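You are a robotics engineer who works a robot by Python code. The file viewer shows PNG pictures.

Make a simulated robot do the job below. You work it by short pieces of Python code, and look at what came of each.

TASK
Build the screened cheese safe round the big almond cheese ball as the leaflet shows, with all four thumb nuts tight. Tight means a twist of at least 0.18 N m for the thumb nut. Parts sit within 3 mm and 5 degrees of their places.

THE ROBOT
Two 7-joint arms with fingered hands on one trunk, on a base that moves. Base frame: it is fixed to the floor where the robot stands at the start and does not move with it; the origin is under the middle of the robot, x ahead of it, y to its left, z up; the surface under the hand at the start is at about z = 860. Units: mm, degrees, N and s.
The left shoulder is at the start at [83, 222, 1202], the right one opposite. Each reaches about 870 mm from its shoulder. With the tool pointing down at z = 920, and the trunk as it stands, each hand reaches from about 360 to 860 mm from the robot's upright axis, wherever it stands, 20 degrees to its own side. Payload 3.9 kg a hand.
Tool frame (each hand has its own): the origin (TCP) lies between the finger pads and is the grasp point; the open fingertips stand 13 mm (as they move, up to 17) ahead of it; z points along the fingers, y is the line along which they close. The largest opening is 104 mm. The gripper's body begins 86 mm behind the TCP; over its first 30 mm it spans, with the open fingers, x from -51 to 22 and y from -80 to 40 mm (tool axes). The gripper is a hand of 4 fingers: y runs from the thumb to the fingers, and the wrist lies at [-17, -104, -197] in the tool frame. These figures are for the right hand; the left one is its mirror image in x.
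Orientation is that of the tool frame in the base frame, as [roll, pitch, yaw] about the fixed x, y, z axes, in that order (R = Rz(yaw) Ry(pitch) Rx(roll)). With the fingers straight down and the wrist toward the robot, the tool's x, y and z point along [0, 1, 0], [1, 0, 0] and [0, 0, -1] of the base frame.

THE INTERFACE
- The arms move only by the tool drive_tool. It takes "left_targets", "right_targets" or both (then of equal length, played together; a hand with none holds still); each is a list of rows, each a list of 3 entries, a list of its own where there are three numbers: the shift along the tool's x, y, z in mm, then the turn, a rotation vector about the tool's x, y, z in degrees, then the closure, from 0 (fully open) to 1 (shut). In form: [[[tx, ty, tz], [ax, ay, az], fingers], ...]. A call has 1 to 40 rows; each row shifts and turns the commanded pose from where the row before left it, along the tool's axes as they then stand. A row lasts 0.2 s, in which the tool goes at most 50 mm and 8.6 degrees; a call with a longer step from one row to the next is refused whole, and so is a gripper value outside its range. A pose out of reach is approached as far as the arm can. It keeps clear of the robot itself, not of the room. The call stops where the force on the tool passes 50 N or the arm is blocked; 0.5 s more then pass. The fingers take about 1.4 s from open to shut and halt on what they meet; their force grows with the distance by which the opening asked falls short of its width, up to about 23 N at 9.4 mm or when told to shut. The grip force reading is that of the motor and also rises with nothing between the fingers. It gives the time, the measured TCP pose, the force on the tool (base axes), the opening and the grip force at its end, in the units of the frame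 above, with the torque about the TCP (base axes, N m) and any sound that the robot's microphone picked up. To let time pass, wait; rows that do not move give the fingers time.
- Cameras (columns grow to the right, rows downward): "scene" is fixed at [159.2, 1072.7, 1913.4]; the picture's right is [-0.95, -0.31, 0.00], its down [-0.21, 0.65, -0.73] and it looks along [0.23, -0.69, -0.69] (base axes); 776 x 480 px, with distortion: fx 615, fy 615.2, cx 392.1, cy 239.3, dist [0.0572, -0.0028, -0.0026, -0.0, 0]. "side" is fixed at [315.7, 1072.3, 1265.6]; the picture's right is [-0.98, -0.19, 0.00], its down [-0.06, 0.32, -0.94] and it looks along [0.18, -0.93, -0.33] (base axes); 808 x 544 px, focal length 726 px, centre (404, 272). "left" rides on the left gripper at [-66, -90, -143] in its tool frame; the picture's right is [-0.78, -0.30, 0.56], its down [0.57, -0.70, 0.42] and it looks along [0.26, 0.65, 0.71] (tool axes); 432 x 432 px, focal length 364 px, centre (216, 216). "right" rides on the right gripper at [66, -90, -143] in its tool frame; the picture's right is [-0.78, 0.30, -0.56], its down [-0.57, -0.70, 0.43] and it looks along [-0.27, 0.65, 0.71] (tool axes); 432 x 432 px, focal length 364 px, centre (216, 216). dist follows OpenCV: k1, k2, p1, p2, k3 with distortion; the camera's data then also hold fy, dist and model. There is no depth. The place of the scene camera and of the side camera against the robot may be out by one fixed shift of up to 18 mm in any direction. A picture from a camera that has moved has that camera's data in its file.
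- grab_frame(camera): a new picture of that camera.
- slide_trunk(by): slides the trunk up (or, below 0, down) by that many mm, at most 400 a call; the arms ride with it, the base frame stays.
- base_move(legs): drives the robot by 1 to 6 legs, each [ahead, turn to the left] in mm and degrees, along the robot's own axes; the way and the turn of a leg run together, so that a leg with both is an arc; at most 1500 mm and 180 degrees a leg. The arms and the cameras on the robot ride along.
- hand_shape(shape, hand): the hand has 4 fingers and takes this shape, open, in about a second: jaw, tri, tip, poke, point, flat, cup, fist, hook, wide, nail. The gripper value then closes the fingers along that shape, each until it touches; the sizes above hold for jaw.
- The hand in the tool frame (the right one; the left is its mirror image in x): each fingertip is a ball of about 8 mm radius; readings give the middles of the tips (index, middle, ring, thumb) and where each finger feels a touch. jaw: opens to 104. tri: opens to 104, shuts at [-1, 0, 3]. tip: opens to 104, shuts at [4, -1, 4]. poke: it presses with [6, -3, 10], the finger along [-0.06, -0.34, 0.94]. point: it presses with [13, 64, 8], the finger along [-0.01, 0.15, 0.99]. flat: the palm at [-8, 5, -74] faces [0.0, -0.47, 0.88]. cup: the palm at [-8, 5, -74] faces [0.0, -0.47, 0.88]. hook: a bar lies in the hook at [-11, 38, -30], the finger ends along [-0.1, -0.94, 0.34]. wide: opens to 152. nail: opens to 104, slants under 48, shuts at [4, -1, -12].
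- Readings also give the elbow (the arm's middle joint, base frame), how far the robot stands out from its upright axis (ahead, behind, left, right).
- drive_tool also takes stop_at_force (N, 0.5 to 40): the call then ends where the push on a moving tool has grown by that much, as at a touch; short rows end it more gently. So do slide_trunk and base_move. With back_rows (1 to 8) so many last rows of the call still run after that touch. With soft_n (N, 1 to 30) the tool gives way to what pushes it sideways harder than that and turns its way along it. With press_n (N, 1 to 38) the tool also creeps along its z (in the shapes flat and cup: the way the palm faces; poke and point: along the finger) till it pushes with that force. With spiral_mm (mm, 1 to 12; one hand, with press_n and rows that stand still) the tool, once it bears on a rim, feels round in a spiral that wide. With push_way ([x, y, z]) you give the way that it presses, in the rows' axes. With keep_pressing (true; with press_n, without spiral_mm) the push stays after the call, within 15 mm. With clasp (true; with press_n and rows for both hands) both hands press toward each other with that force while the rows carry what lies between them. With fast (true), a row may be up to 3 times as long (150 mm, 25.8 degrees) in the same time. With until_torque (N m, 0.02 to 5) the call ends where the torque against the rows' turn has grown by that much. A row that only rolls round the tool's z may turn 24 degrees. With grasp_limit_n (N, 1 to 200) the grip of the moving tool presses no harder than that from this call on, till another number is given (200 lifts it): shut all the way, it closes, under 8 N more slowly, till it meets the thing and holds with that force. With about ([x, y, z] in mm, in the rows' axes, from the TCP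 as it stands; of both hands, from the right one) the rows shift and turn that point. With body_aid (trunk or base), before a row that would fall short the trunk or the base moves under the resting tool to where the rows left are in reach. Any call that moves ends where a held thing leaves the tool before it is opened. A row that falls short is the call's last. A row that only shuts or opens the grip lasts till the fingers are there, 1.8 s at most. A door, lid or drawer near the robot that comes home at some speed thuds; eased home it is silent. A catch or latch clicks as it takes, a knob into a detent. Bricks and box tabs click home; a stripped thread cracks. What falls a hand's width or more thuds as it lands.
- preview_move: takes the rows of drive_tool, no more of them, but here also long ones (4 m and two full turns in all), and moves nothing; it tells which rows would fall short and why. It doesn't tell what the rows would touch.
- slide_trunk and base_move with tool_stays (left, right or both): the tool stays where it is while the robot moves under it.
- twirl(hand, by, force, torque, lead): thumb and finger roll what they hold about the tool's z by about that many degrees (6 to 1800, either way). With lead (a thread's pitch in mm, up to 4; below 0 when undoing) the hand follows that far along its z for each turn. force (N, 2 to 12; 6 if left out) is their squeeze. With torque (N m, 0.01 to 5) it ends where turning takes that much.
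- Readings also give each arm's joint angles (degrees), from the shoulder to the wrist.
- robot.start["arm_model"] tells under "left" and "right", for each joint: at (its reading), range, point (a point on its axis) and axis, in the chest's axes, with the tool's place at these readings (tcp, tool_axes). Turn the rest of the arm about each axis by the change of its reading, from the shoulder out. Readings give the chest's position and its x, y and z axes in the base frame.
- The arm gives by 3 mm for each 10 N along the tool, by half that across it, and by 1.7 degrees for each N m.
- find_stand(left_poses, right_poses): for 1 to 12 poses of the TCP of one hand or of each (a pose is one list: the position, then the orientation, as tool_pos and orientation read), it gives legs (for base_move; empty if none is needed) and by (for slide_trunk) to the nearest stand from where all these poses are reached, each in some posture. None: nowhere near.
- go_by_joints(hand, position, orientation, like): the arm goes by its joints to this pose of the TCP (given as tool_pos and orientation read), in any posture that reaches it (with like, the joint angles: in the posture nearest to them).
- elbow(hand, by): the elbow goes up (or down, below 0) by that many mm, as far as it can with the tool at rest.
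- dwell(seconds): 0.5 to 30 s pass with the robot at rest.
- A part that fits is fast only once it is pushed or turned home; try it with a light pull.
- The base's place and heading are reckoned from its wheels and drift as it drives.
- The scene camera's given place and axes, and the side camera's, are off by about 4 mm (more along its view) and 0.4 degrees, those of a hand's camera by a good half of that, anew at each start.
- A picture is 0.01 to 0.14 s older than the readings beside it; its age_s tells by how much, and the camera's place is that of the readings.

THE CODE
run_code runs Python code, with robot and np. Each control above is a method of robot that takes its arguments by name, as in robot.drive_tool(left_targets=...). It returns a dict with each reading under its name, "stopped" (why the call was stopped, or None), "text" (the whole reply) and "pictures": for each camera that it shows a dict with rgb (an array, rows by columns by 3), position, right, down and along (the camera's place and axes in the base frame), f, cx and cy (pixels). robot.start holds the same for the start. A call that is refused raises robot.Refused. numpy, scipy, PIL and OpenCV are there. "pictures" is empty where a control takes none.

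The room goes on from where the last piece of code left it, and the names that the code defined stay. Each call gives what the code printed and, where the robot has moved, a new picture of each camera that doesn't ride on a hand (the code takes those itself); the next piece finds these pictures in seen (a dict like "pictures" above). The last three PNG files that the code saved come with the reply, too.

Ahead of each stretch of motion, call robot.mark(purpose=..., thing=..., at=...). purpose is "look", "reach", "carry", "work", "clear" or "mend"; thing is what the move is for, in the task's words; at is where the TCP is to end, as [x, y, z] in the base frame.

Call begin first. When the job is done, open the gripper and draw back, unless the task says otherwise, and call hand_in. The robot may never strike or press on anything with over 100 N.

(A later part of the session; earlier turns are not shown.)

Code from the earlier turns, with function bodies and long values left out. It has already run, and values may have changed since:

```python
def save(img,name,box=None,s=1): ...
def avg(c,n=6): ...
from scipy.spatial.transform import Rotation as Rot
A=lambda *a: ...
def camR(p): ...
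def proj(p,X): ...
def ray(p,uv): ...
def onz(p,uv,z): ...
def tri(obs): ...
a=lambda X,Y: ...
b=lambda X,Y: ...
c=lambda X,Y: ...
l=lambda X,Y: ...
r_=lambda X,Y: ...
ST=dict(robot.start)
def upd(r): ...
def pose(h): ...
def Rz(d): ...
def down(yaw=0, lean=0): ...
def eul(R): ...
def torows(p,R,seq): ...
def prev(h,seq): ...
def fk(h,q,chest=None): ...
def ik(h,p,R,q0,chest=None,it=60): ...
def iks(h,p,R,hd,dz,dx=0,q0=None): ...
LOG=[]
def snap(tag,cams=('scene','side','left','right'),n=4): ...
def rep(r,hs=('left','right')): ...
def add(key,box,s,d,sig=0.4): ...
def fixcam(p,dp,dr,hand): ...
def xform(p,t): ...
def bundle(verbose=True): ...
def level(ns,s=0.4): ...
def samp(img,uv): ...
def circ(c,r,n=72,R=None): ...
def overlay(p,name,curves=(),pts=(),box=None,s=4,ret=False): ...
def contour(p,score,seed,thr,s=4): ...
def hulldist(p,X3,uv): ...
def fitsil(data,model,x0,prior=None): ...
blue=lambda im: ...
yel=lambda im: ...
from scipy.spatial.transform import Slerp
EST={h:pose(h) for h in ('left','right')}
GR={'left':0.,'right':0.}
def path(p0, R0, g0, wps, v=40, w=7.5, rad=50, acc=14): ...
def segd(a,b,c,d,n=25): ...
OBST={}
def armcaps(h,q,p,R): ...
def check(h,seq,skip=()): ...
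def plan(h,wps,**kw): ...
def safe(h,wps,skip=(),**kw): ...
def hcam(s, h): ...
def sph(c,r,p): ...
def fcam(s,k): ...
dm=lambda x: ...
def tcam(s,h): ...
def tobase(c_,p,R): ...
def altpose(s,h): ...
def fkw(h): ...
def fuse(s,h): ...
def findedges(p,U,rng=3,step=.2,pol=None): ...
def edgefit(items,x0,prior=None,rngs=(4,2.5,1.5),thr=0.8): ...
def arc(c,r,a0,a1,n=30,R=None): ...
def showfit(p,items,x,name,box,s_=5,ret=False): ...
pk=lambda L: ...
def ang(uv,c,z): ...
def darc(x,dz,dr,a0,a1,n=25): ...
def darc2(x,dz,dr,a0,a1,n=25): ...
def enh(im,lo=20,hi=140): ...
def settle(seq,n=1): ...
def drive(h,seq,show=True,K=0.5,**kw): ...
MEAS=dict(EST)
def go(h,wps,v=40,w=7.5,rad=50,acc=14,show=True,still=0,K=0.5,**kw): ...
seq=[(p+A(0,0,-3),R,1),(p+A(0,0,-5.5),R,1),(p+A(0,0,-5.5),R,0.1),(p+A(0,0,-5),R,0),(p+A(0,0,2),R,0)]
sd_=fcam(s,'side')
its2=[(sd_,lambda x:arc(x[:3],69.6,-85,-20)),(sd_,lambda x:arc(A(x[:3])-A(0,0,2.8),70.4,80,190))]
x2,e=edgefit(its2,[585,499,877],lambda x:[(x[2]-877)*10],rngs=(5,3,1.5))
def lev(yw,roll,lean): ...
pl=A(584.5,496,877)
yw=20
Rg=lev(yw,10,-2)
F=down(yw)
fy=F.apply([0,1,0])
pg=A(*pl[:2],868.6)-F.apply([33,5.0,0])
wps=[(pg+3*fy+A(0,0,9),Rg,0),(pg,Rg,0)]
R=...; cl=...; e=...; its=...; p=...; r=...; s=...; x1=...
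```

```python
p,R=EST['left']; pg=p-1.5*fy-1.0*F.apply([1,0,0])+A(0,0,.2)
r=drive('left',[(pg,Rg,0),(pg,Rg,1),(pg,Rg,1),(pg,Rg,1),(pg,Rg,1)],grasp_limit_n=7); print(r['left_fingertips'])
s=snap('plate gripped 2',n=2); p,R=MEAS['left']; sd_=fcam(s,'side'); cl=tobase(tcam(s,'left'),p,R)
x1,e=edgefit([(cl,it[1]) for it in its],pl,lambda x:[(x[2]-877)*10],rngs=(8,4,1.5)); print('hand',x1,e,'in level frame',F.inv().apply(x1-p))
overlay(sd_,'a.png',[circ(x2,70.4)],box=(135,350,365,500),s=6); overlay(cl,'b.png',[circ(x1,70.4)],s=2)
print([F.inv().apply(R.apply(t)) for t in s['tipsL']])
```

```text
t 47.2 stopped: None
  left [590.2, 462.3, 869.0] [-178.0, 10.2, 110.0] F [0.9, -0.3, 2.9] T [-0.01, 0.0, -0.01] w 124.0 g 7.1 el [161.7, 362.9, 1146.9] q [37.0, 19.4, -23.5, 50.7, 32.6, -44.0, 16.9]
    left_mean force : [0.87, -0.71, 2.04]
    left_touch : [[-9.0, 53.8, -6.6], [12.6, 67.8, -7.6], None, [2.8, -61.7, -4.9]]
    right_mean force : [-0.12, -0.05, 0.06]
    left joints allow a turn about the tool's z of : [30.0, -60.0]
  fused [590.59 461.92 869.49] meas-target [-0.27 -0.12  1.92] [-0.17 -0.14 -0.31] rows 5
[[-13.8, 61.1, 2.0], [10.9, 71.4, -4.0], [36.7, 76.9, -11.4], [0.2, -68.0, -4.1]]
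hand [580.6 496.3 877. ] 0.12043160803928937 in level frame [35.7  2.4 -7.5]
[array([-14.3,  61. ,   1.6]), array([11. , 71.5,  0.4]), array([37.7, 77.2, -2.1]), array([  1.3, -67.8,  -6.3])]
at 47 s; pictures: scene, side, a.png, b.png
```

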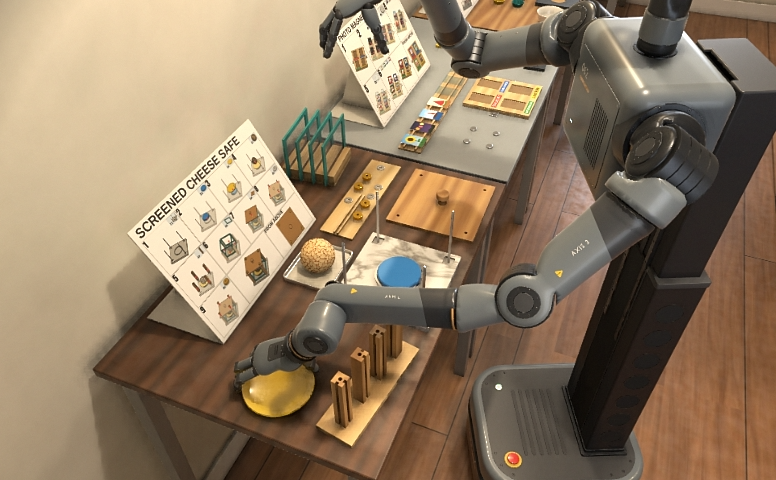

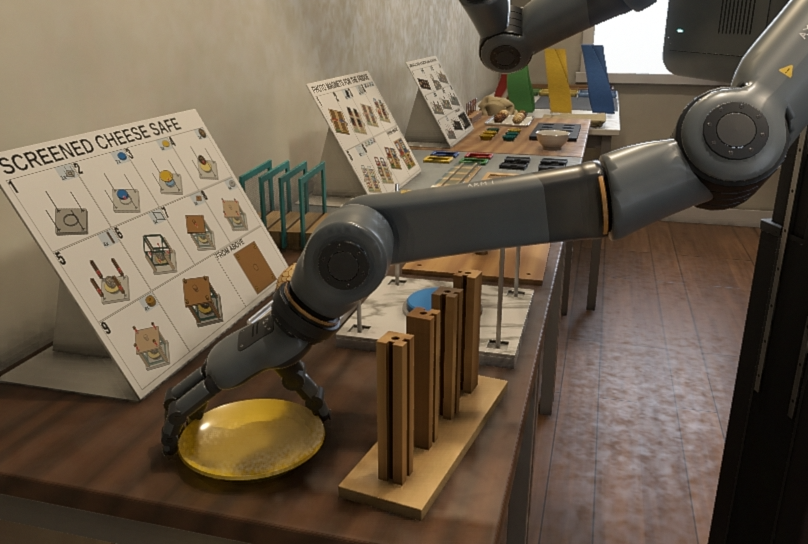

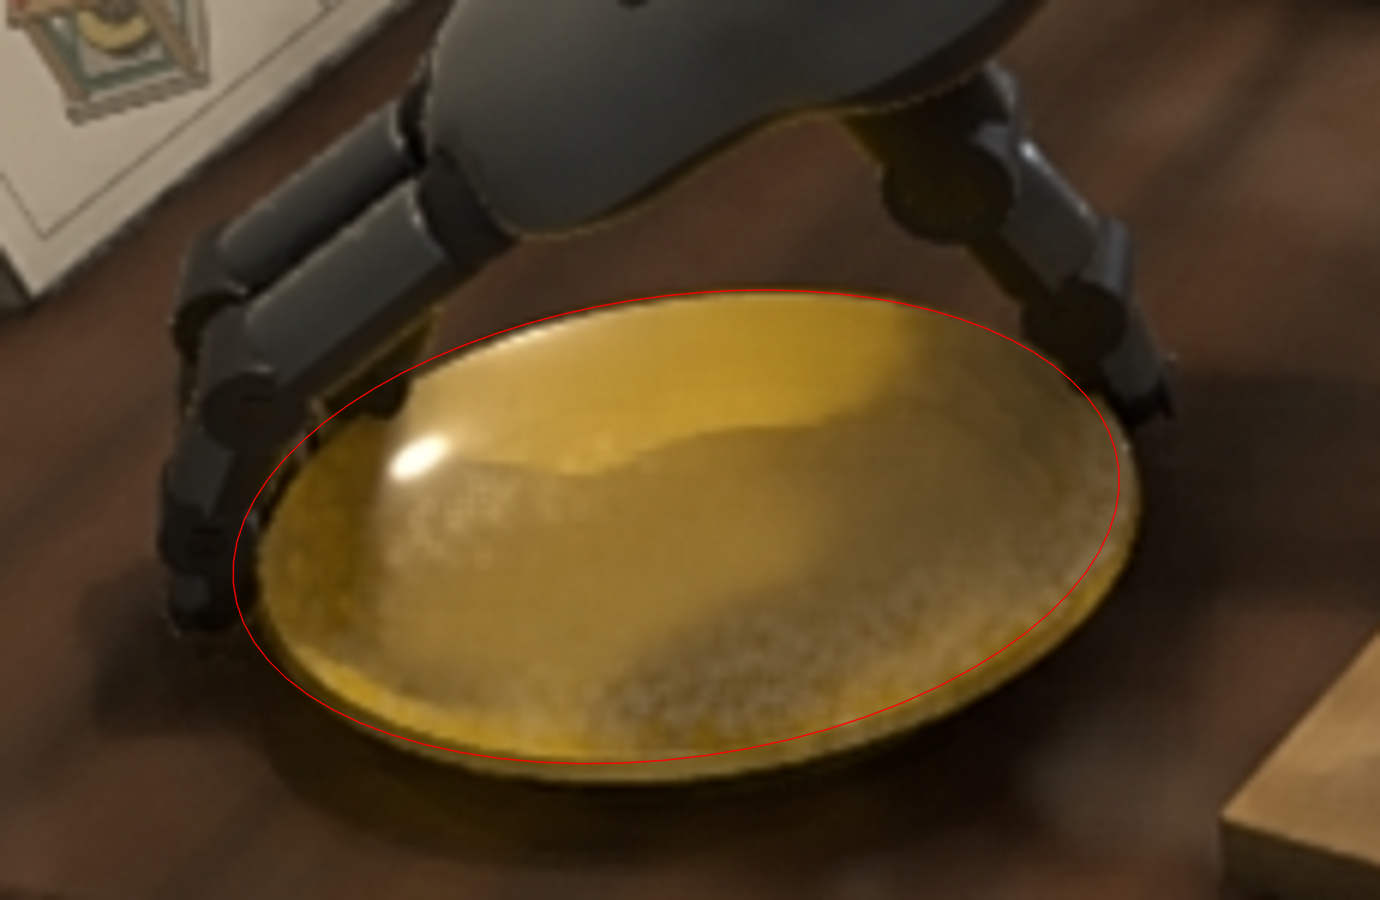

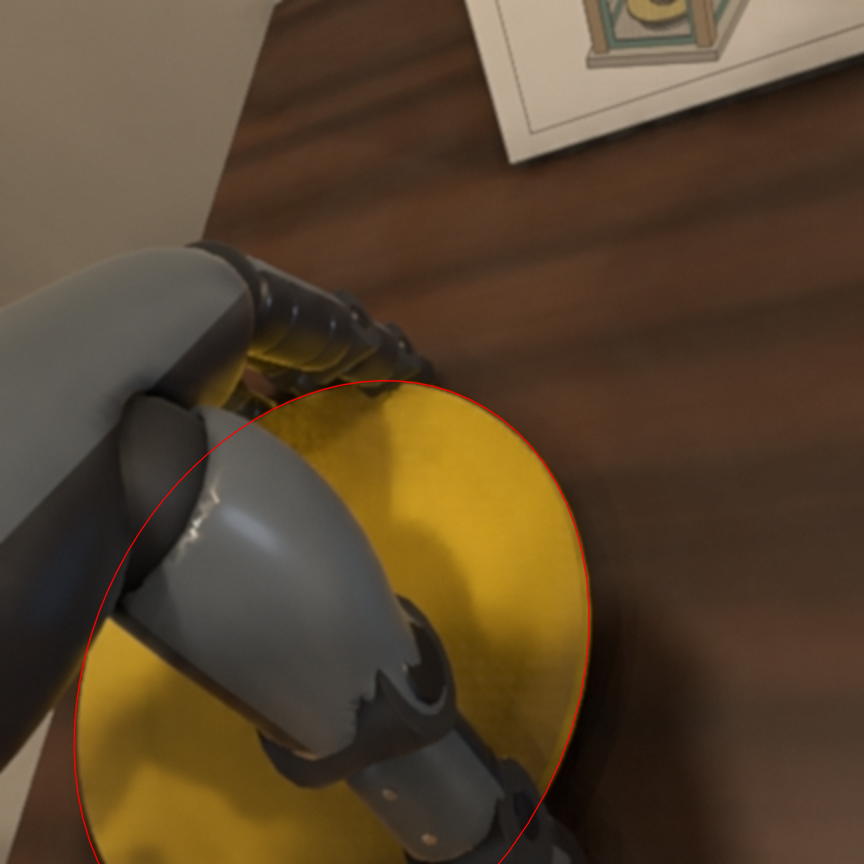

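```python
p,R=EST['left']
r=drive('left',[(p,R,1)]*4,grasp_limit_n=13); print(r['left_fingertips'])
s=snap('plate gripped 3',n=2); p,R=MEAS['left']; sd_=fcam(s,'side'); cl=tobase(tcam(s,'left'),p,R)
x1,e=edgefit([(cl,it[1]) for it in its],x1,lambda x:[(x[2]-877)*10],rngs=(8,4,1.5)); print('hand',x1,e,'in level frame',F.inv().apply(x1-p))
overlay(sd_,'a.png',[circ(x2,70.4)],box=(135,350,365,500),s=5); overlay(cl,'b.png',[circ(x1,70.4)],s=2)
print([F.inv().apply(R.apply(t)) for t in s['tipsL']])
```

```text
t 48.5 stopped: None
  left [591.8, 461.0, 871.3] [-178.5, 10.2, 109.9] F [1.6, -1.4, 4.7] T [0.04, -0.15, -0.02] w 114.0 g 13.1 el [157.6, 366.6, 1148.2] q [36.8, 19.4, -23.4, 51.1, 32.4, -43.8, 17.0]
    left_mean force : [1.47, -1.26, 4.12]
    left_touch : [[-7.9, 45.8, -4.6], [15.0, 67.0, 1.1], [36.0, 69.3, -10.9], [3.2, -56.9, -2.1]]
    right_mean force : [0.03, -0.18, -0.17]
    left joints allow a turn about the tool's z of : [30.0, -60.0]
  fused [592.17 461.2  871.98] meas-target [ 1.44 -0.78  3.45] [ 0.1  -0.53 -0.15] rows 4
[[-11.9, 54.4, 4.4], [10.5, 67.5, -2.0], [36.7, 75.0, -9.6], [0.0, -63.3, -0.8]]
hand [580.2 496.5 877. ] 0.4201353309192064 in level frame [37.3  0.8 -5. ]
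[array([-12.8,  54.3,   3.6]), array([10.3, 67.5,  1.6]), array([37.4, 75.3, -1.1]), array([  0.5, -63.3,  -2.4])]
at 48 s; pictures: scene, side, a.png, b.png
```

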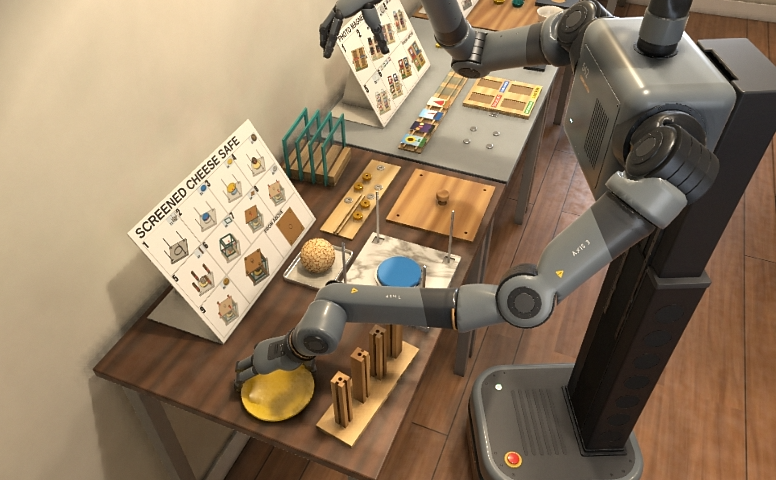

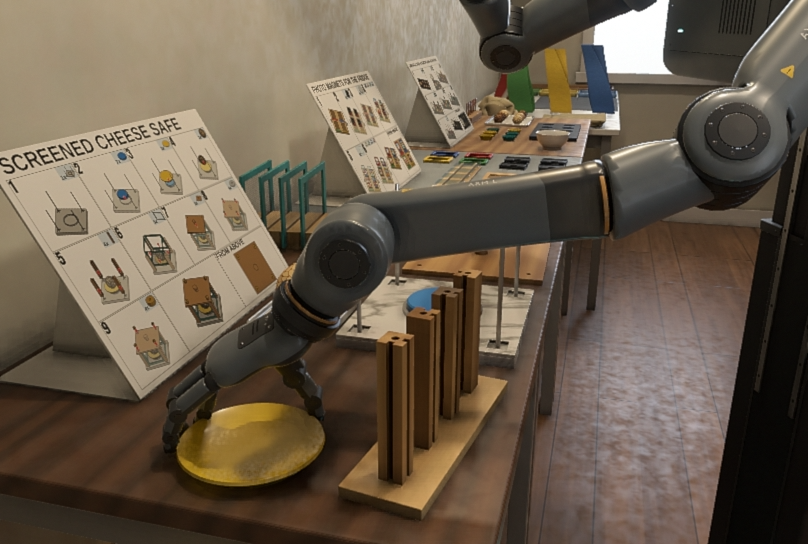

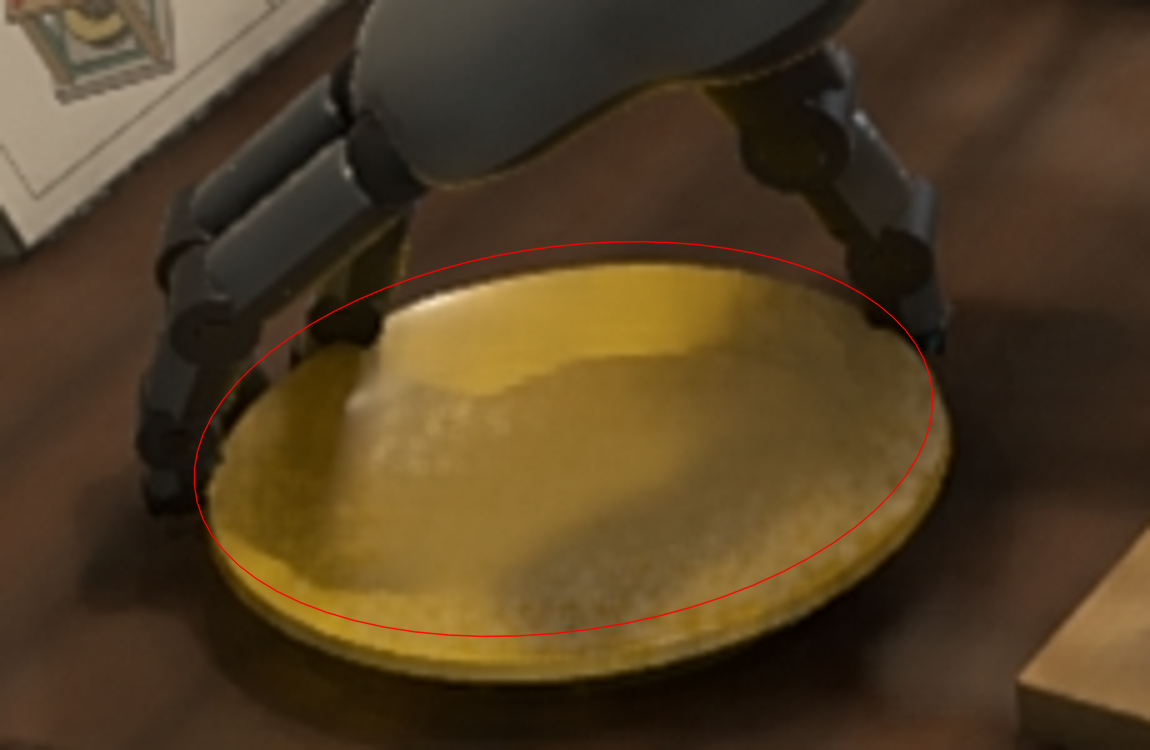

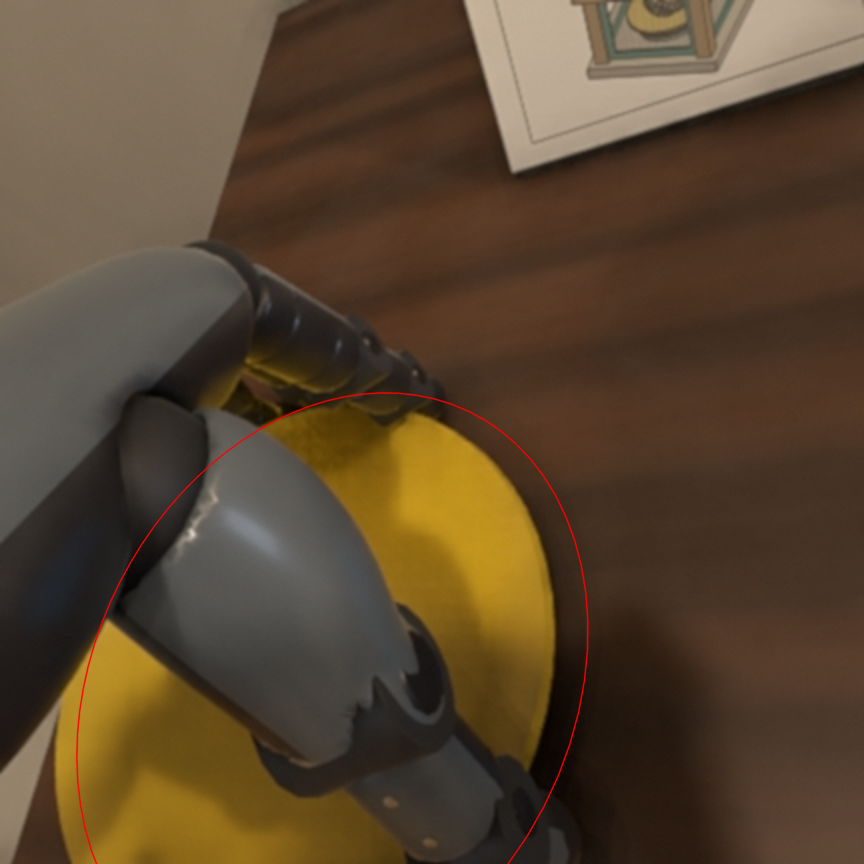

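```python
p,R=EST['left']
r=drive('left',[(p+A(0,0,z),R,1) for z in (3,6,9,9,9)]); print(r['left_fingertips'])
s=snap('plate lifted 2',n=2); p,R=MEAS['left']; sd_=fcam(s,'side'); cl=tobase(tcam(s,'left'),p,R)
overlay(sd_,'a.png',[circ(x2,70.4)],box=(135,350,365,510),s=5); overlay(cl,'b.png',[circ(x1,70.4)],s=2)
print([F.inv().apply(R.apply(t)) for t in s['tipsL']])
```

```text
t 50.0 stopped: None
  left [589.3, 461.8, 877.2] [-177.9, 10.3, 110.1] F [1.1, 0.4, 0.9] T [-0.05, 0.06, 0.0] w 108.3 g 13.2 el [154.2, 366.5, 1143.2] q [36.4, 19.9, -23.1, 53.0, 32.2, -45.8, 17.6]
    left_mean force : [0.19, -0.26, 0.27]
    left_touch : [None, [14.3, 56.9, -3.9], [36.1, 66.5, -8.9], [4.7, -51.6, 3.0]]
    right_mean force : [-0.05, 0.16, 0.15]
    left joints allow a turn about the tool's z of : [30.0, -60.0]
  fused [589.64 461.71 877.66] meas-target [-1.8   0.12 -1.6 ] [-0.21  0.33 -0.06] rows 5
[[-11.0, 45.3, 6.3], [11.1, 63.0, -0.3], [35.6, 72.1, -7.5], [0.3, -56.9, 2.2]]
[array([-12.2,  45.1,   5.9]), array([10.7, 63. ,  4. ]), array([36. , 72.3,  1.6]), array([  0.2, -56.9,   0.2])]
at 50 s; pictures: scene, side, a.png, b.png
```

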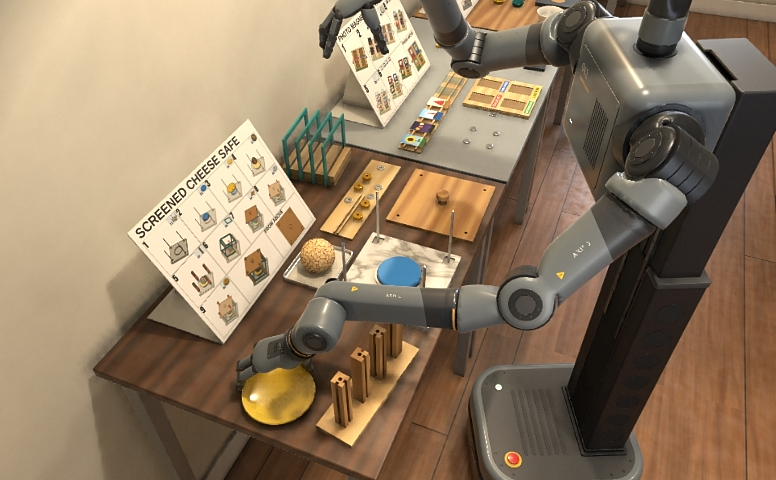

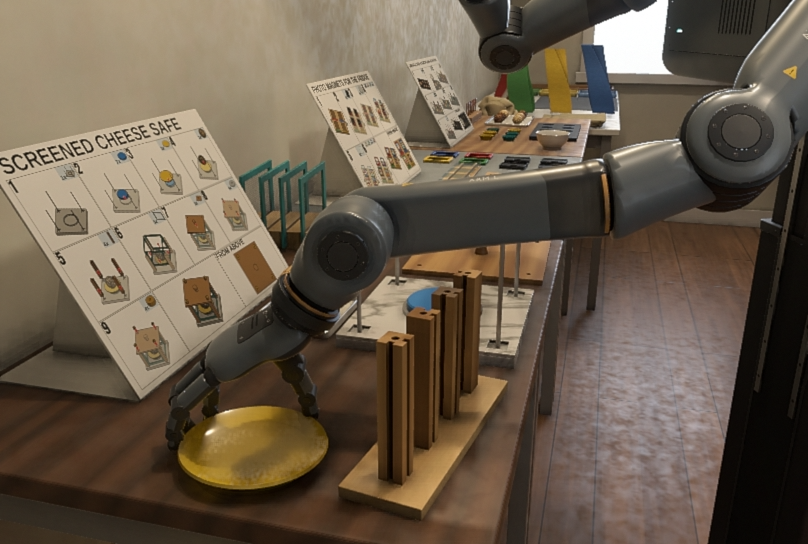

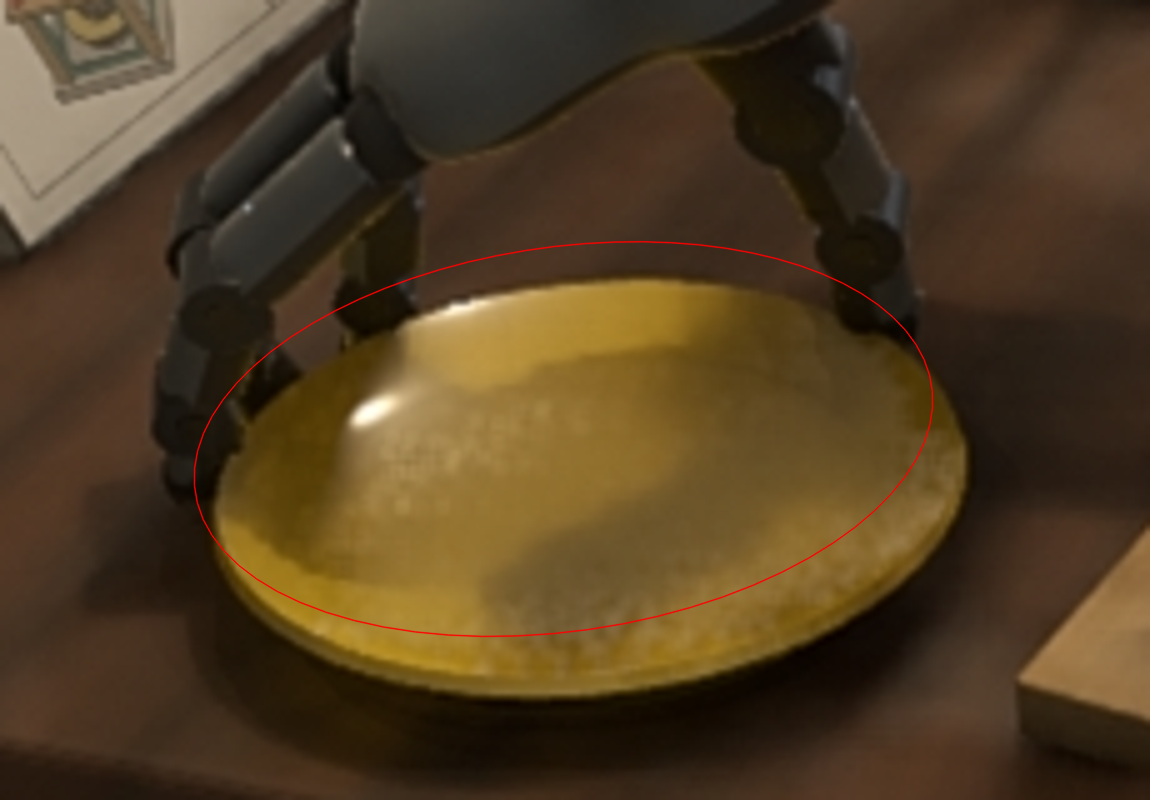

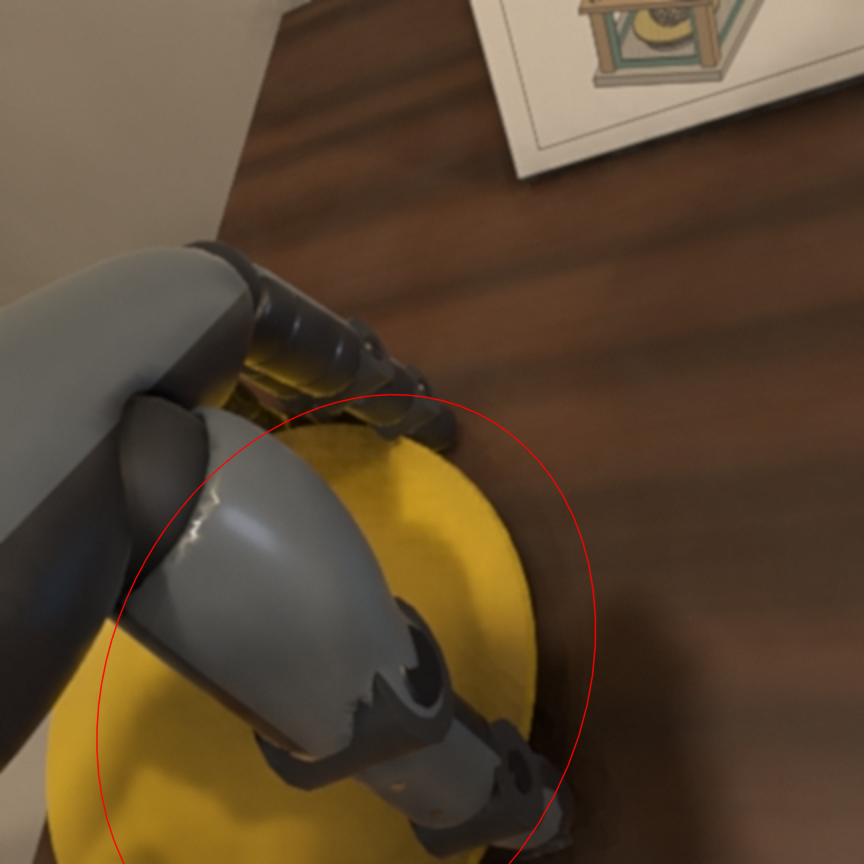

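```python
p,R=EST['left']
robot.mark(purpose='mend',thing='yellow plate',at=(p+A(0,0,12)).tolist())
r=drive('left',[(p,R,0.15),(p+A(0,0,4),R,0),(p+A(0,0,12),R,0)]); print(r['left_fingertips'])
robot.mark(purpose='reach',thing='yellow plate',at=[600,270,900])
r=rep(robot.hand_shape(shape='flat',hand='right'),('right',)); print(r['right_fingertips'])
s=snap('right flat'); p,R=MEAS['left']; sd_=fcam(s,'side'); cl=tobase(tcam(s,'left'),p,R)
its2=[(sd_,lambda x:arc(x[:3],69.6,-85,-40)),(sd_,lambda x:arc(A(x[:3])-A(0,0,2.8),70.4,60,190))]
x2,e=edgefit(its2,[574,512,877],lambda x:[(x[2]-877)*10],rngs=(8,5,3,1.5)); print('side',x2,e)
overlay(sd_,'a.png',[circ(x2,70.4)],box=(135,350,365,510),s=4)
save(s['right']['rgb'],'b.png',s=2); save(s['scene']['rgb'],'c.png',(270,0,450,110),7)
```

```text
t 52.0 stopped: None
  left [590.5, 461.9, 888.8] [-178.0, 10.2, 110.3] F [-0.3, 0.8, 0.2] T [0.02, 0.04, 0.01] w 151.7 g 0.0 el [152.9, 369.7, 1141.9] q [35.7, 20.6, -22.7, 56.0, 31.5, -47.7, 18.5]
    left joints allow a turn about the tool's z of : [30.0, -70.0]
  fused [590.62 461.68 889.1 ] meas-target [ 0.08  0.03 -1.36] [-0.04  0.06  0.13] rows 3
[[-15.1, 82.7, -13.3], [10.6, 83.9, -12.9], [36.5, 83.1, -15.7], [0.8, -83.8, -13.9]]
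t 52.9 stopped: None
  right [604.9, -45.8, 1307.5] [-179.9, 0.0, 110.5] F [0.3, -0.8, -0.3] T [-0.03, 0.0, 0.01] w 0.0 g 0.0 el [397.9, -271.8, 1220.2] q [41.3, 43.8, -3.3, 122.7, 45.6, -115.1, 36.5]
[[16.0, 93.3, -20.5], [-10.9, 101.9, -16.3], [-37.9, 94.1, -20.5], [49.8, 51.3, -44.7]]
side [574.6 510.8 877. ] 0.14698827171164766
at 53 s; pictures: scene, side, a.png, b.png, c.png
```

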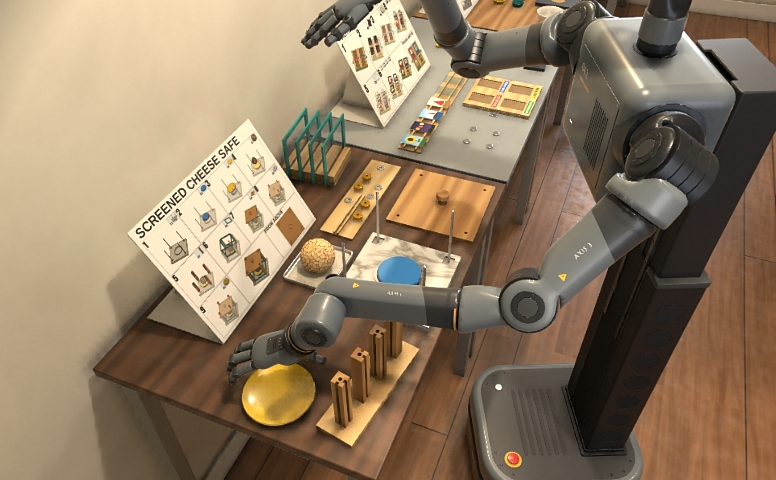

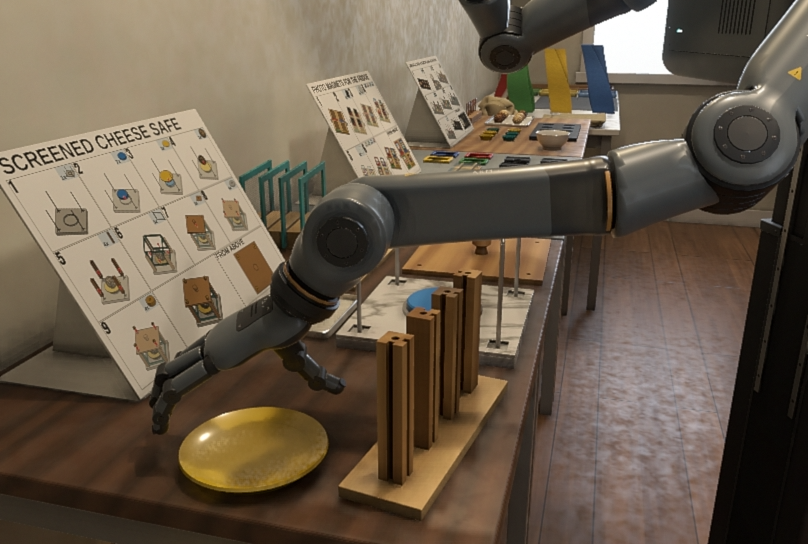

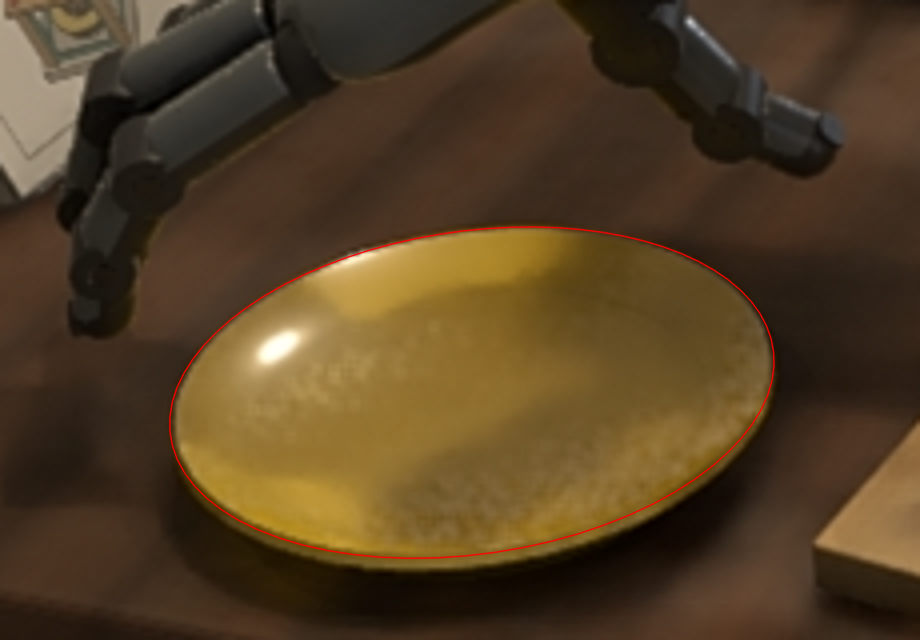

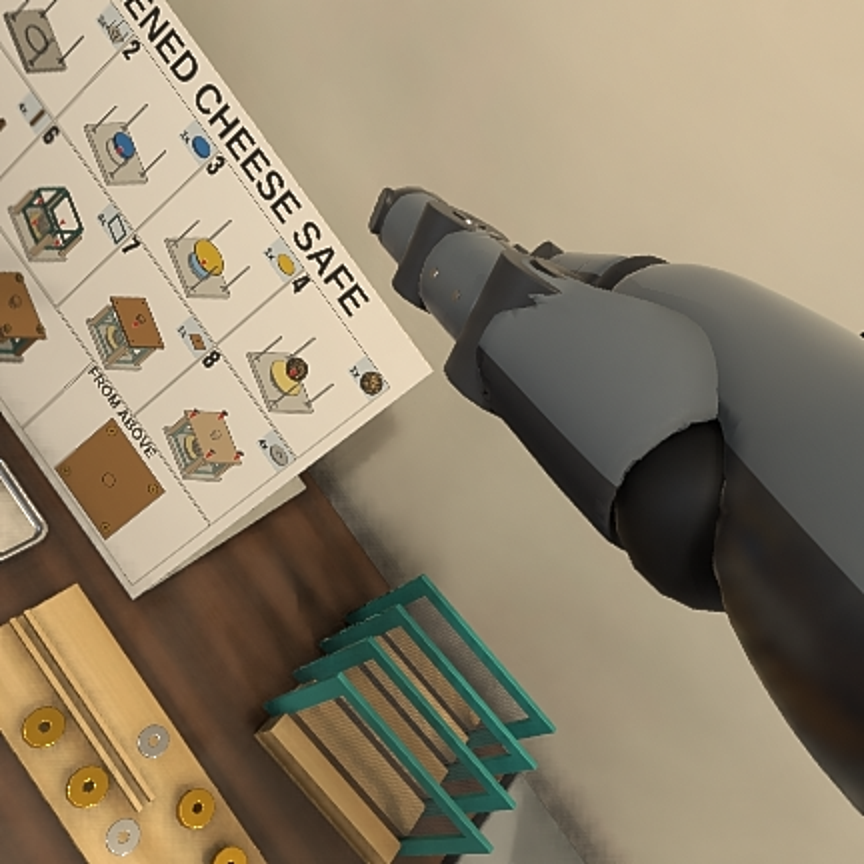

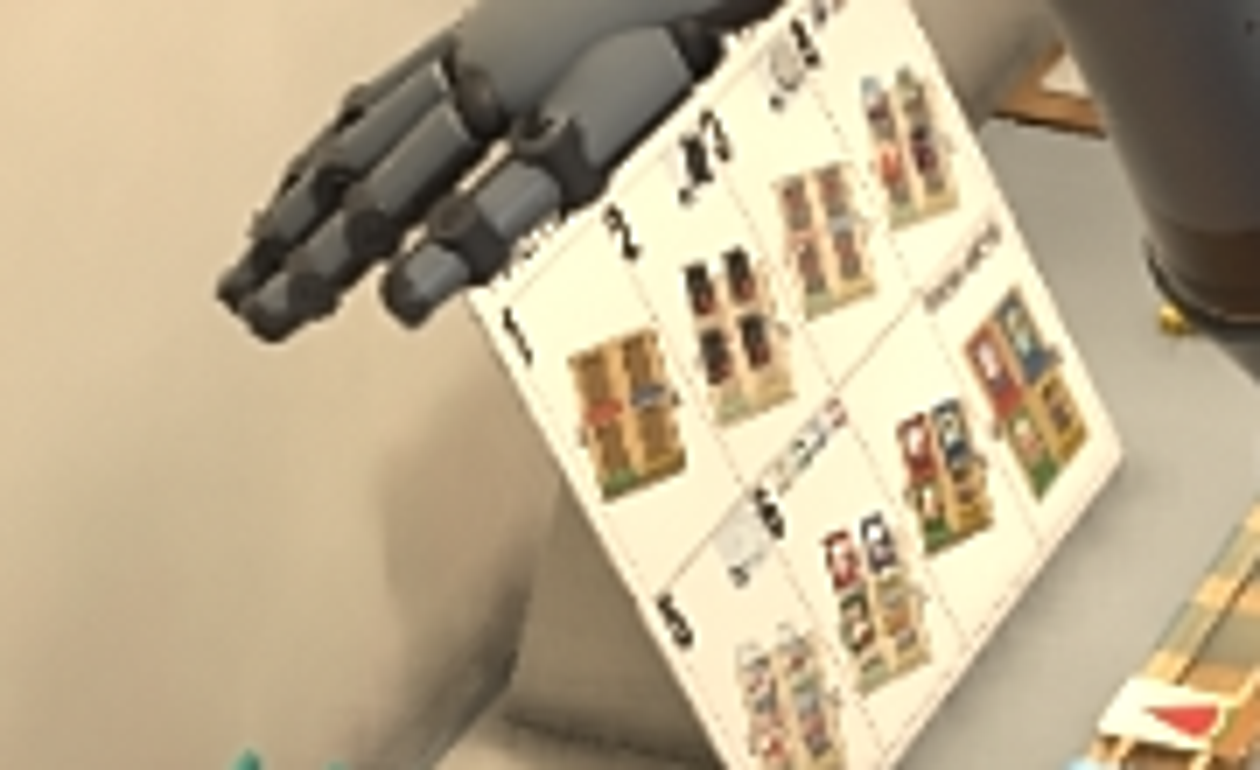

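```python
def mir(h,v): v=A(v).copy(); v[0]*=(1 if h=='right' else -1); return v
MC=A(-24.4,98,-18.4)
def hp(h,P,az,beta,rad,z):
    t=A(np.cos(np.radians(az)),np.sin(np.radians(az)),0); inw=A(-t[1],t[0],0)*(1 if h=='right' else -1); dn=A(0,0,-1); b_=np.radians(beta)
    u=mir(h,(27,7.8,4.2)); u/=np.linalg.norm(u); n=A(0,-.47,.88); n-=u*(n@u); n/=np.linalg.norm(n)
    d=np.cross(u,n); d*=np.sign(d[1])
    M=np.array([t,dn*np.cos(b_)+inw*np.sin(b_),inw*np.cos(b_)-dn*np.sin(b_)]).T@np.array([u,d,n]); assert np.linalg.det(M)>0
    return A(P[0],P[1],z)-inw*rad+t*1.4,Rot.from_matrix(M)     # contact mid point, orientation
def tcp_of(h,m,R): return m-R.apply(mir(h,MC))
def mid_of(h): return EST[h][0]+EST[h][1].apply(mir(h,MC))
def flatcaps(h,p,R):
    f=lambda v:p+R.apply(mir(h,v))
    return {'ring':(f((-37.9,94,-20.5)),f((-35,25,-68)),11),'index':(f((16,93,-20.5)),f((13,25,-68)),11),'thumb':(f((50,51,-45)),f((25,-25,-90)),13),
            'palmR':(f((-35,25,-72)),f((-26,-35,-112)),22),'palmL':(f((10,25,-72)),f((0,-35,-112)),22)}
def check2(seqs,skip=(),dz=0,q0=None):
    hd=ST['robot x, y, heading'][2]; ch=A(ST['chest position'])+A(0,0,dz); Z=Rz(-hd); q=q0 or {h:A(ST[h+'_joint angles']) for h in seqs}; q=dict(q); worst={}; emax={h:0 for h in seqs}
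    ob={k:v for k,v in OBST.items() if k not in skip}
    for i in range(len(seqs['left'])):
        caps={}
        for h in seqs:
            p,R,g=seqs[h][i]; q[h],e,el=ik(h,Z.apply(p-ch),Z*R,q[h],(0,0,0)); emax[h]=max(emax[h],round(e,1))
            c_=armcaps(h,q[h],p,R); c_['upper']=(c_['upper'][0]+A(0,0,dz),c_['upper'][1]+A(0,0,dz),58); c_['fore']=(c_['fore'][0]+A(0,0,dz),c_['fore'][1],46)
            caps[h]={**c_,**flatcaps(h,p,R)}
        for h in seqs:
            o=dict(ob)
            if h=='left': o.update({'R_'+k:v for k,v in caps['right'].items()})
            for n,(a_,b_,r) in caps[h].items():
                for k,(c_,d_,r2) in o.items():
                    d=segd(a_,b_,c_,d_,12)-r-r2
                    if d<worst.get((h[0],n),(1e9,))[0]: worst[(h[0],n)]=(round(d),k,i)
    return sorted([(v,k) for k,v in worst.items()])[:6],emax,q
OBST['ball']=(A(638,161,903),A(638,161,903.1),39)
def mpath(h,wps,start=None,**kw):
    m0,R0=start or (mid_of(h),EST[h][1])
    return [(tcp_of(h,m,R),R,0) for m,R,g in path(m0,R0,0,[(m,R,0) for m,R in wps],**kw)]
def resample(seq,n,p0,R0):
    Ps=np.array([p0]+[x[0] for x in seq]); sl=Slerp(np.arange(len(Ps)),Rot.concatenate([R0]+[x[1] for x in seq])); G=[seq[0][2]]+[x[2] for x in seq]
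    return [(A([np.interp(t,np.arange(len(Ps)),Ps[:,i]) for i in range(3)]),sl(t),float(np.interp(t,np.arange(len(Ps)),G))) for t in np.linspace(0,len(seq),n+1)[1:]]
def pair(sl,sr,st=None):
    st=st or EST; n=max(len(sl),len(sr)); return {'left':resample(sl,n,*st['left']),'right':resample(sr,n,*st['right'])}
pl=A(573.5,511); Pk=A(600,365)
up=lambda mr,z:(mr[0]+A(0,0,z),mr[1])
L0=hp('left',pl,20,0,92,871); R0=hp('right',Pk,25,12,88,871)
sl=mpath('left',[(mid_of('left')+A(0,0,50),EST['left'][1]),up(L0,70),up(L0,12)],v=30,w=7,rad=35)
sr=mpath('right',[up(R0,230),up(R0,12)],v=36,w=7,rad=80)
sq=pair(sl,sr); w,em,q1=check2(sq); print(len(sq['left']),w,em,q1)
print(robot.preview_move(left_targets=torows(*EST['left'],sq['left']),right_targets=torows(*EST['right'],sq['right']))['text'])
# push, lift, carry, lower
def rigid(wps,beta=12,rad=76,**kw):   # wps: (x,y,z,az)
    sq_=path(A(wps[0][:3]),Rz(wps[0][3]),0,[(A(w_[:3]),Rz(w_[3]),0) for w_ in wps[1:]],**kw); out={'left':[],'right':[]}
    for c_,Q,g in sq_:
        for h in out:
            m,R=hp(h,c_,Q.as_euler('xyz',degrees=True)[2],beta,rad,c_[2]); out[h].append((tcp_of(h,m,R),R,0))
    return out
L1=hp('left',Pk,25,12,76,871)
sp=mpath('left',[L1],start=L0,v=20); sq2={'left':sp,'right':[sq['right'][-1]]*len(sp)}
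w,em,q2=check2(sq2,q0=q1); print('push',w,em,q2)
sq3=rigid([(*Pk,870,25),(*Pk,1062,25),(446,150,1062,-4),(446,150,903,-4)],v=30,w=5,rad=35)
for dz in (0,70):
    w,em,q3=check2(sq3,q0=q2,dz=dz); print('carry',dz,len(sq3['left']),w,em,q3)
```

```text
24 [((36, 'rodFL', 23), ('r', 'hand')), ((41, 'ball', 23), ('r', 'palmR')), ((43, 'post2', 0), ('l', 'fore')), ((49, 'post1', 0), ('l', 'hand')), ((53, 'ball', 23), ('r', 'ring')), ((55, 'post1', 23), ('l', 'palmR'))] {'left': np.float64(0.2), 'right': np.float64(0.1)} {'left': array([ 51.4,  24.5,   5.6,  30.7,  46.2, -75. ,  69.3]), 'right': array([ 45.9,  -0.7, -18.5,  51. ,  46.3, -62.2, 103.8])}
every row is in reach
left fingertips at the last pose, as now bent (base frame): [[578.0, 600.0, 906.0], [556.0, 591.0, 896.0], [531.0, 584.0, 890.0], [549.0, 505.0, 1041.0]]
right fingertips at the last pose, as now bent (base frame): [[672.0, 299.0, 900.0], [650.0, 293.0, 882.0], [625.0, 280.0, 882.0], [693.0, 294.0, 955.0]]
push [((17, 'post1', 4), ('l', 'hand')), ((26, 'post1', 4), ('l', 'palmR')), ((36, 'rodFL', 0), ('r', 'hand')), ((41, 'ball', 0), ('r', 'palmR')), ((49, 'post1', 9), ('l', 'fore')), ((51, 'post1', 3), ('l', 'ring'))] {'left': np.float64(0.2), 'right': np.float64(0.1)} {'left': array([ 32.3,   7.6,   9.2,  65.8,  40.5, -78.5,  88.9]), 'right': array([ 45.9,  -0.7, -18.5,  51. ,  46.3, -62.2, 103.8])}
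carry 0 23 [((10, 'rodNL', 22), ('l', 'hand')), ((11, 'rodNR', 22), ('r', 'hand')), ((18, 'rodNL', 22), ('l', 'palmR')), ((19, 'rodFL', 10), ('r', 'ring')), ((19, 'rodNR', 22), ('r', 'palmR')), ((36, 'rodFL', 22), ('l', 'thumb'))] {'left': np.float64(0.1), 'right': np.float64(0.1)} {'left': array([  5.7,  -1.1, -16.3, 107.7,  39. , -95.8,  91.7]), 'right': array([-12.2,   9.6, -35.5, 123.5,   5.8, -67.6, 145.7])}
carry 70 23 [((10, 'rodNL', 22), ('l', 'hand')), ((11, 'rodNR', 22), ('r', 'hand')), ((18, 'rodNL', 22), ('l', 'palmR')), ((19, 'rodFL', 10), ('r', 'ring')), ((19, 'rodNR', 22), ('r', 'palmR')), ((36, 'rodFL', 22), ('l', 'thumb'))] {'left': np.float64(0.1), 'right': np.float64(19.3)} {'left': array([  3.9,  -4. , -14.5,  97.2,  36. , -88.6,  82.3]), 'right': array([ -1.4,  30.6, -49.2, 114. ,   7.1, -49.4, 169.7])}
at 53 s; pictures: scene, side
```

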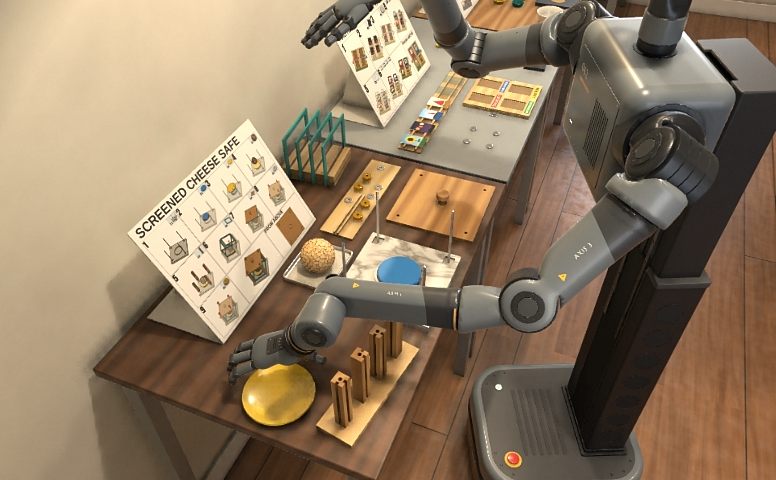

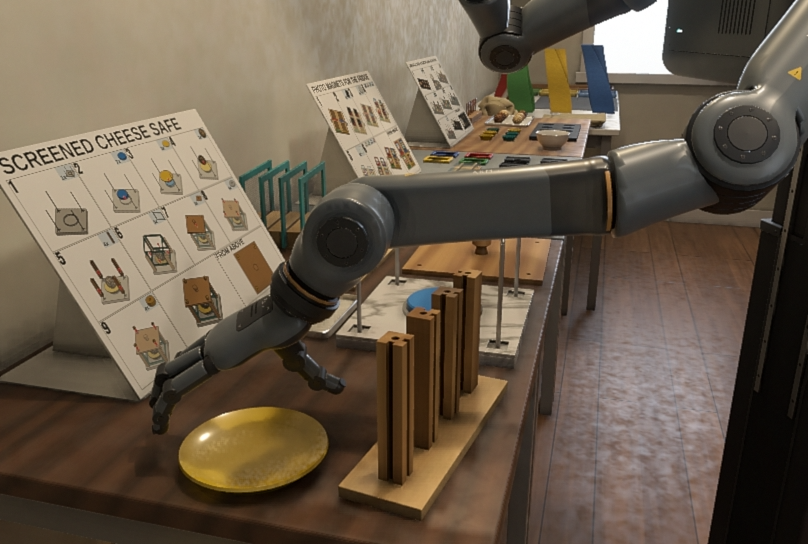

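```python
def drive2(sq,show=True,K=0.6,**kw):
    r=robot.drive_tool(left_targets=torows(*EST['left'],sq['left']),right_targets=torows(*EST['right'],sq['right']),**kw); upd(r)
    if show: rep(r)
    for h in sq:
        p,R=A(sq[h][-1][0]),sq[h][-1][1]; GR[h]=sq[h][-1][2]
        pic=robot.grab_frame(camera=h)['pictures'][h]
        pm,Rm=fuse({'L':pose('left'),'R':pose('right'),h:pic},h); d=pm-p; dr=(Rm*R.inv()).as_rotvec()
        k=1 if (r['stopped'] or np.linalg.norm(d)>5 or 'press_n' in kw) else K
        EST[h]=(p+k*d,Rot.from_rotvec(k*dr)*R); MEAS[h]=(pm,Rm)
        with np.printoptions(precision=2): print('  ',h,'fused',pm,'meas-target',d,np.degrees(dr))
    return r
robot.mark(purpose='reach',thing='yellow plate',at=tcp_of('left',*L0).tolist())
p,R=EST['left']; go('left',[(p+A(0,0,45),R,0)],show=False)
r=rep(robot.hand_shape(shape='flat',hand='left'),('left',)); print(r['left_fingertips'])
EST['right']=fuse(LOG[-1],'right')
sl=mpath('left',[up(L0,75),up(L0,8)],v=30,w=7,rad=35)
sr=mpath('right',[up(R0,230),up(R0,10)],v=36,w=7,rad=80)
sq=pair(sl,sr); w,em,q1=check2(sq); print(len(sq['left']),w,em,min(tcp[0][2]+tcp[1].apply(mir('left',v))[2] for tcp in sq['left'] for v in ((-38,94,-20),(16,93,-20),(-11,102,-16),(50,51,-45))))
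pv=robot.preview_move(left_targets=torows(*EST['left'],sq['left']),right_targets=torows(*EST['right'],sq['right']))['text']; print(pv)
if pv.startswith('every') and w[0][0][0]>15:
    r=drive2({h:settle(v) for h,v in sq.items()})
    s=snap('flat hands'); save(np.hstack([s['left']['rgb'],s['right']['rgb']]),'a.png',s=2)
    for h,k in (('left','tipsL'),('right','tipsR')): print(h,[MEAS[h][0]+MEAS[h][1].apply(t) for t in s[k]])
```

```text
t 55.1 stopped: None
  left [590.2, 463.5, 935.3] [-177.9, 10.3, 110.1] F [0.2, 1.0, -0.3] T [0.0, 0.03, 0.01] w 96.1 g 0.1 el [141.6, 385.5, 1141.7] q [34.9, 24.2, -22.6, 65.4, 32.1, -54.7, 21.8]
[[-15.8, 94.2, -22.9], [10.6, 103.7, -17.9], [39.1, 97.1, -22.9], [-51.5, 49.1, -43.7]]
24 [((36, 'rodFL', 23), ('r', 'hand')), ((40, 'ball', 23), ('r', 'palmR')), ((49, 'post1', 23), ('l', 'hand')), ((52, 'ball', 23), ('r', 'ring')), ((54, 'post1', 23), ('l', 'palmR')), ((54, 'rodFR', 23), ('r', 'fore'))] {'left': np.float64(0.2), 'right': np.float64(0.1)} 878.7507241795558
every row is in reach
left fingertips at the last pose, as now bent (base frame): [[578.0, 613.0, 897.0], [557.0, 605.0, 877.0], [529.0, 596.0, 877.0], [596.0, 616.0, 955.0]]
right fingertips at the last pose, as now bent (base frame): [[674.0, 297.0, 900.0], [654.0, 288.0, 880.0], [627.0, 276.0, 879.0], [689.0, 287.0, 948.0]]
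t 60.4 stopped: None
  left [565.2, 540.2, 959.6] [-118.1, 18.2, -160.0] F [-1.0, 0.3, 0.4] T [0.04, -0.02, 0.01] w 96.1 g 0.0 el [204.0, 398.9, 1221.6] q [52.0, 24.8, 4.1, 29.2, 47.7, -73.9, 68.9]
  right [618.5, 322.5, 974.1] [-105.6, -17.9, 21.2] F [0.5, 0.4, -0.5] T [-0.02, 0.0, 0.0] w 0.0 g 0.1 el [370.3, -96.5, 1176.3] q [48.4, 10.2, -38.4, 55.5, 63.0, -54.9, 111.5]
    left joints allow a turn about the tool's z of : [60.0, 0.0]
    right joints allow a turn about the tool's z of : [20.0, -60.0]
   left fused [566.03 539.64 959.93] meas-target [ 2.28  0.69 -0.58] [ 0.05 -0.02  0.01]
   right fused [618.35 322.91 974.63] meas-target [-0.57 -2.46  0.93] [ 0.   -0.14  0.08]
left [array([580.2, 615.3, 896.3]), array([558. , 608.3, 876.3]), array([530.5, 596.9, 876.6]), array([588.2, 620. , 947.1])]
right [array([672.8, 296. , 899. ]), array([652.6, 286.5, 879.9]), array([626.4, 273.8, 879. ]), array([687.7, 285.7, 948.6])]
at 60 s; pictures: scene, side, a.png
```

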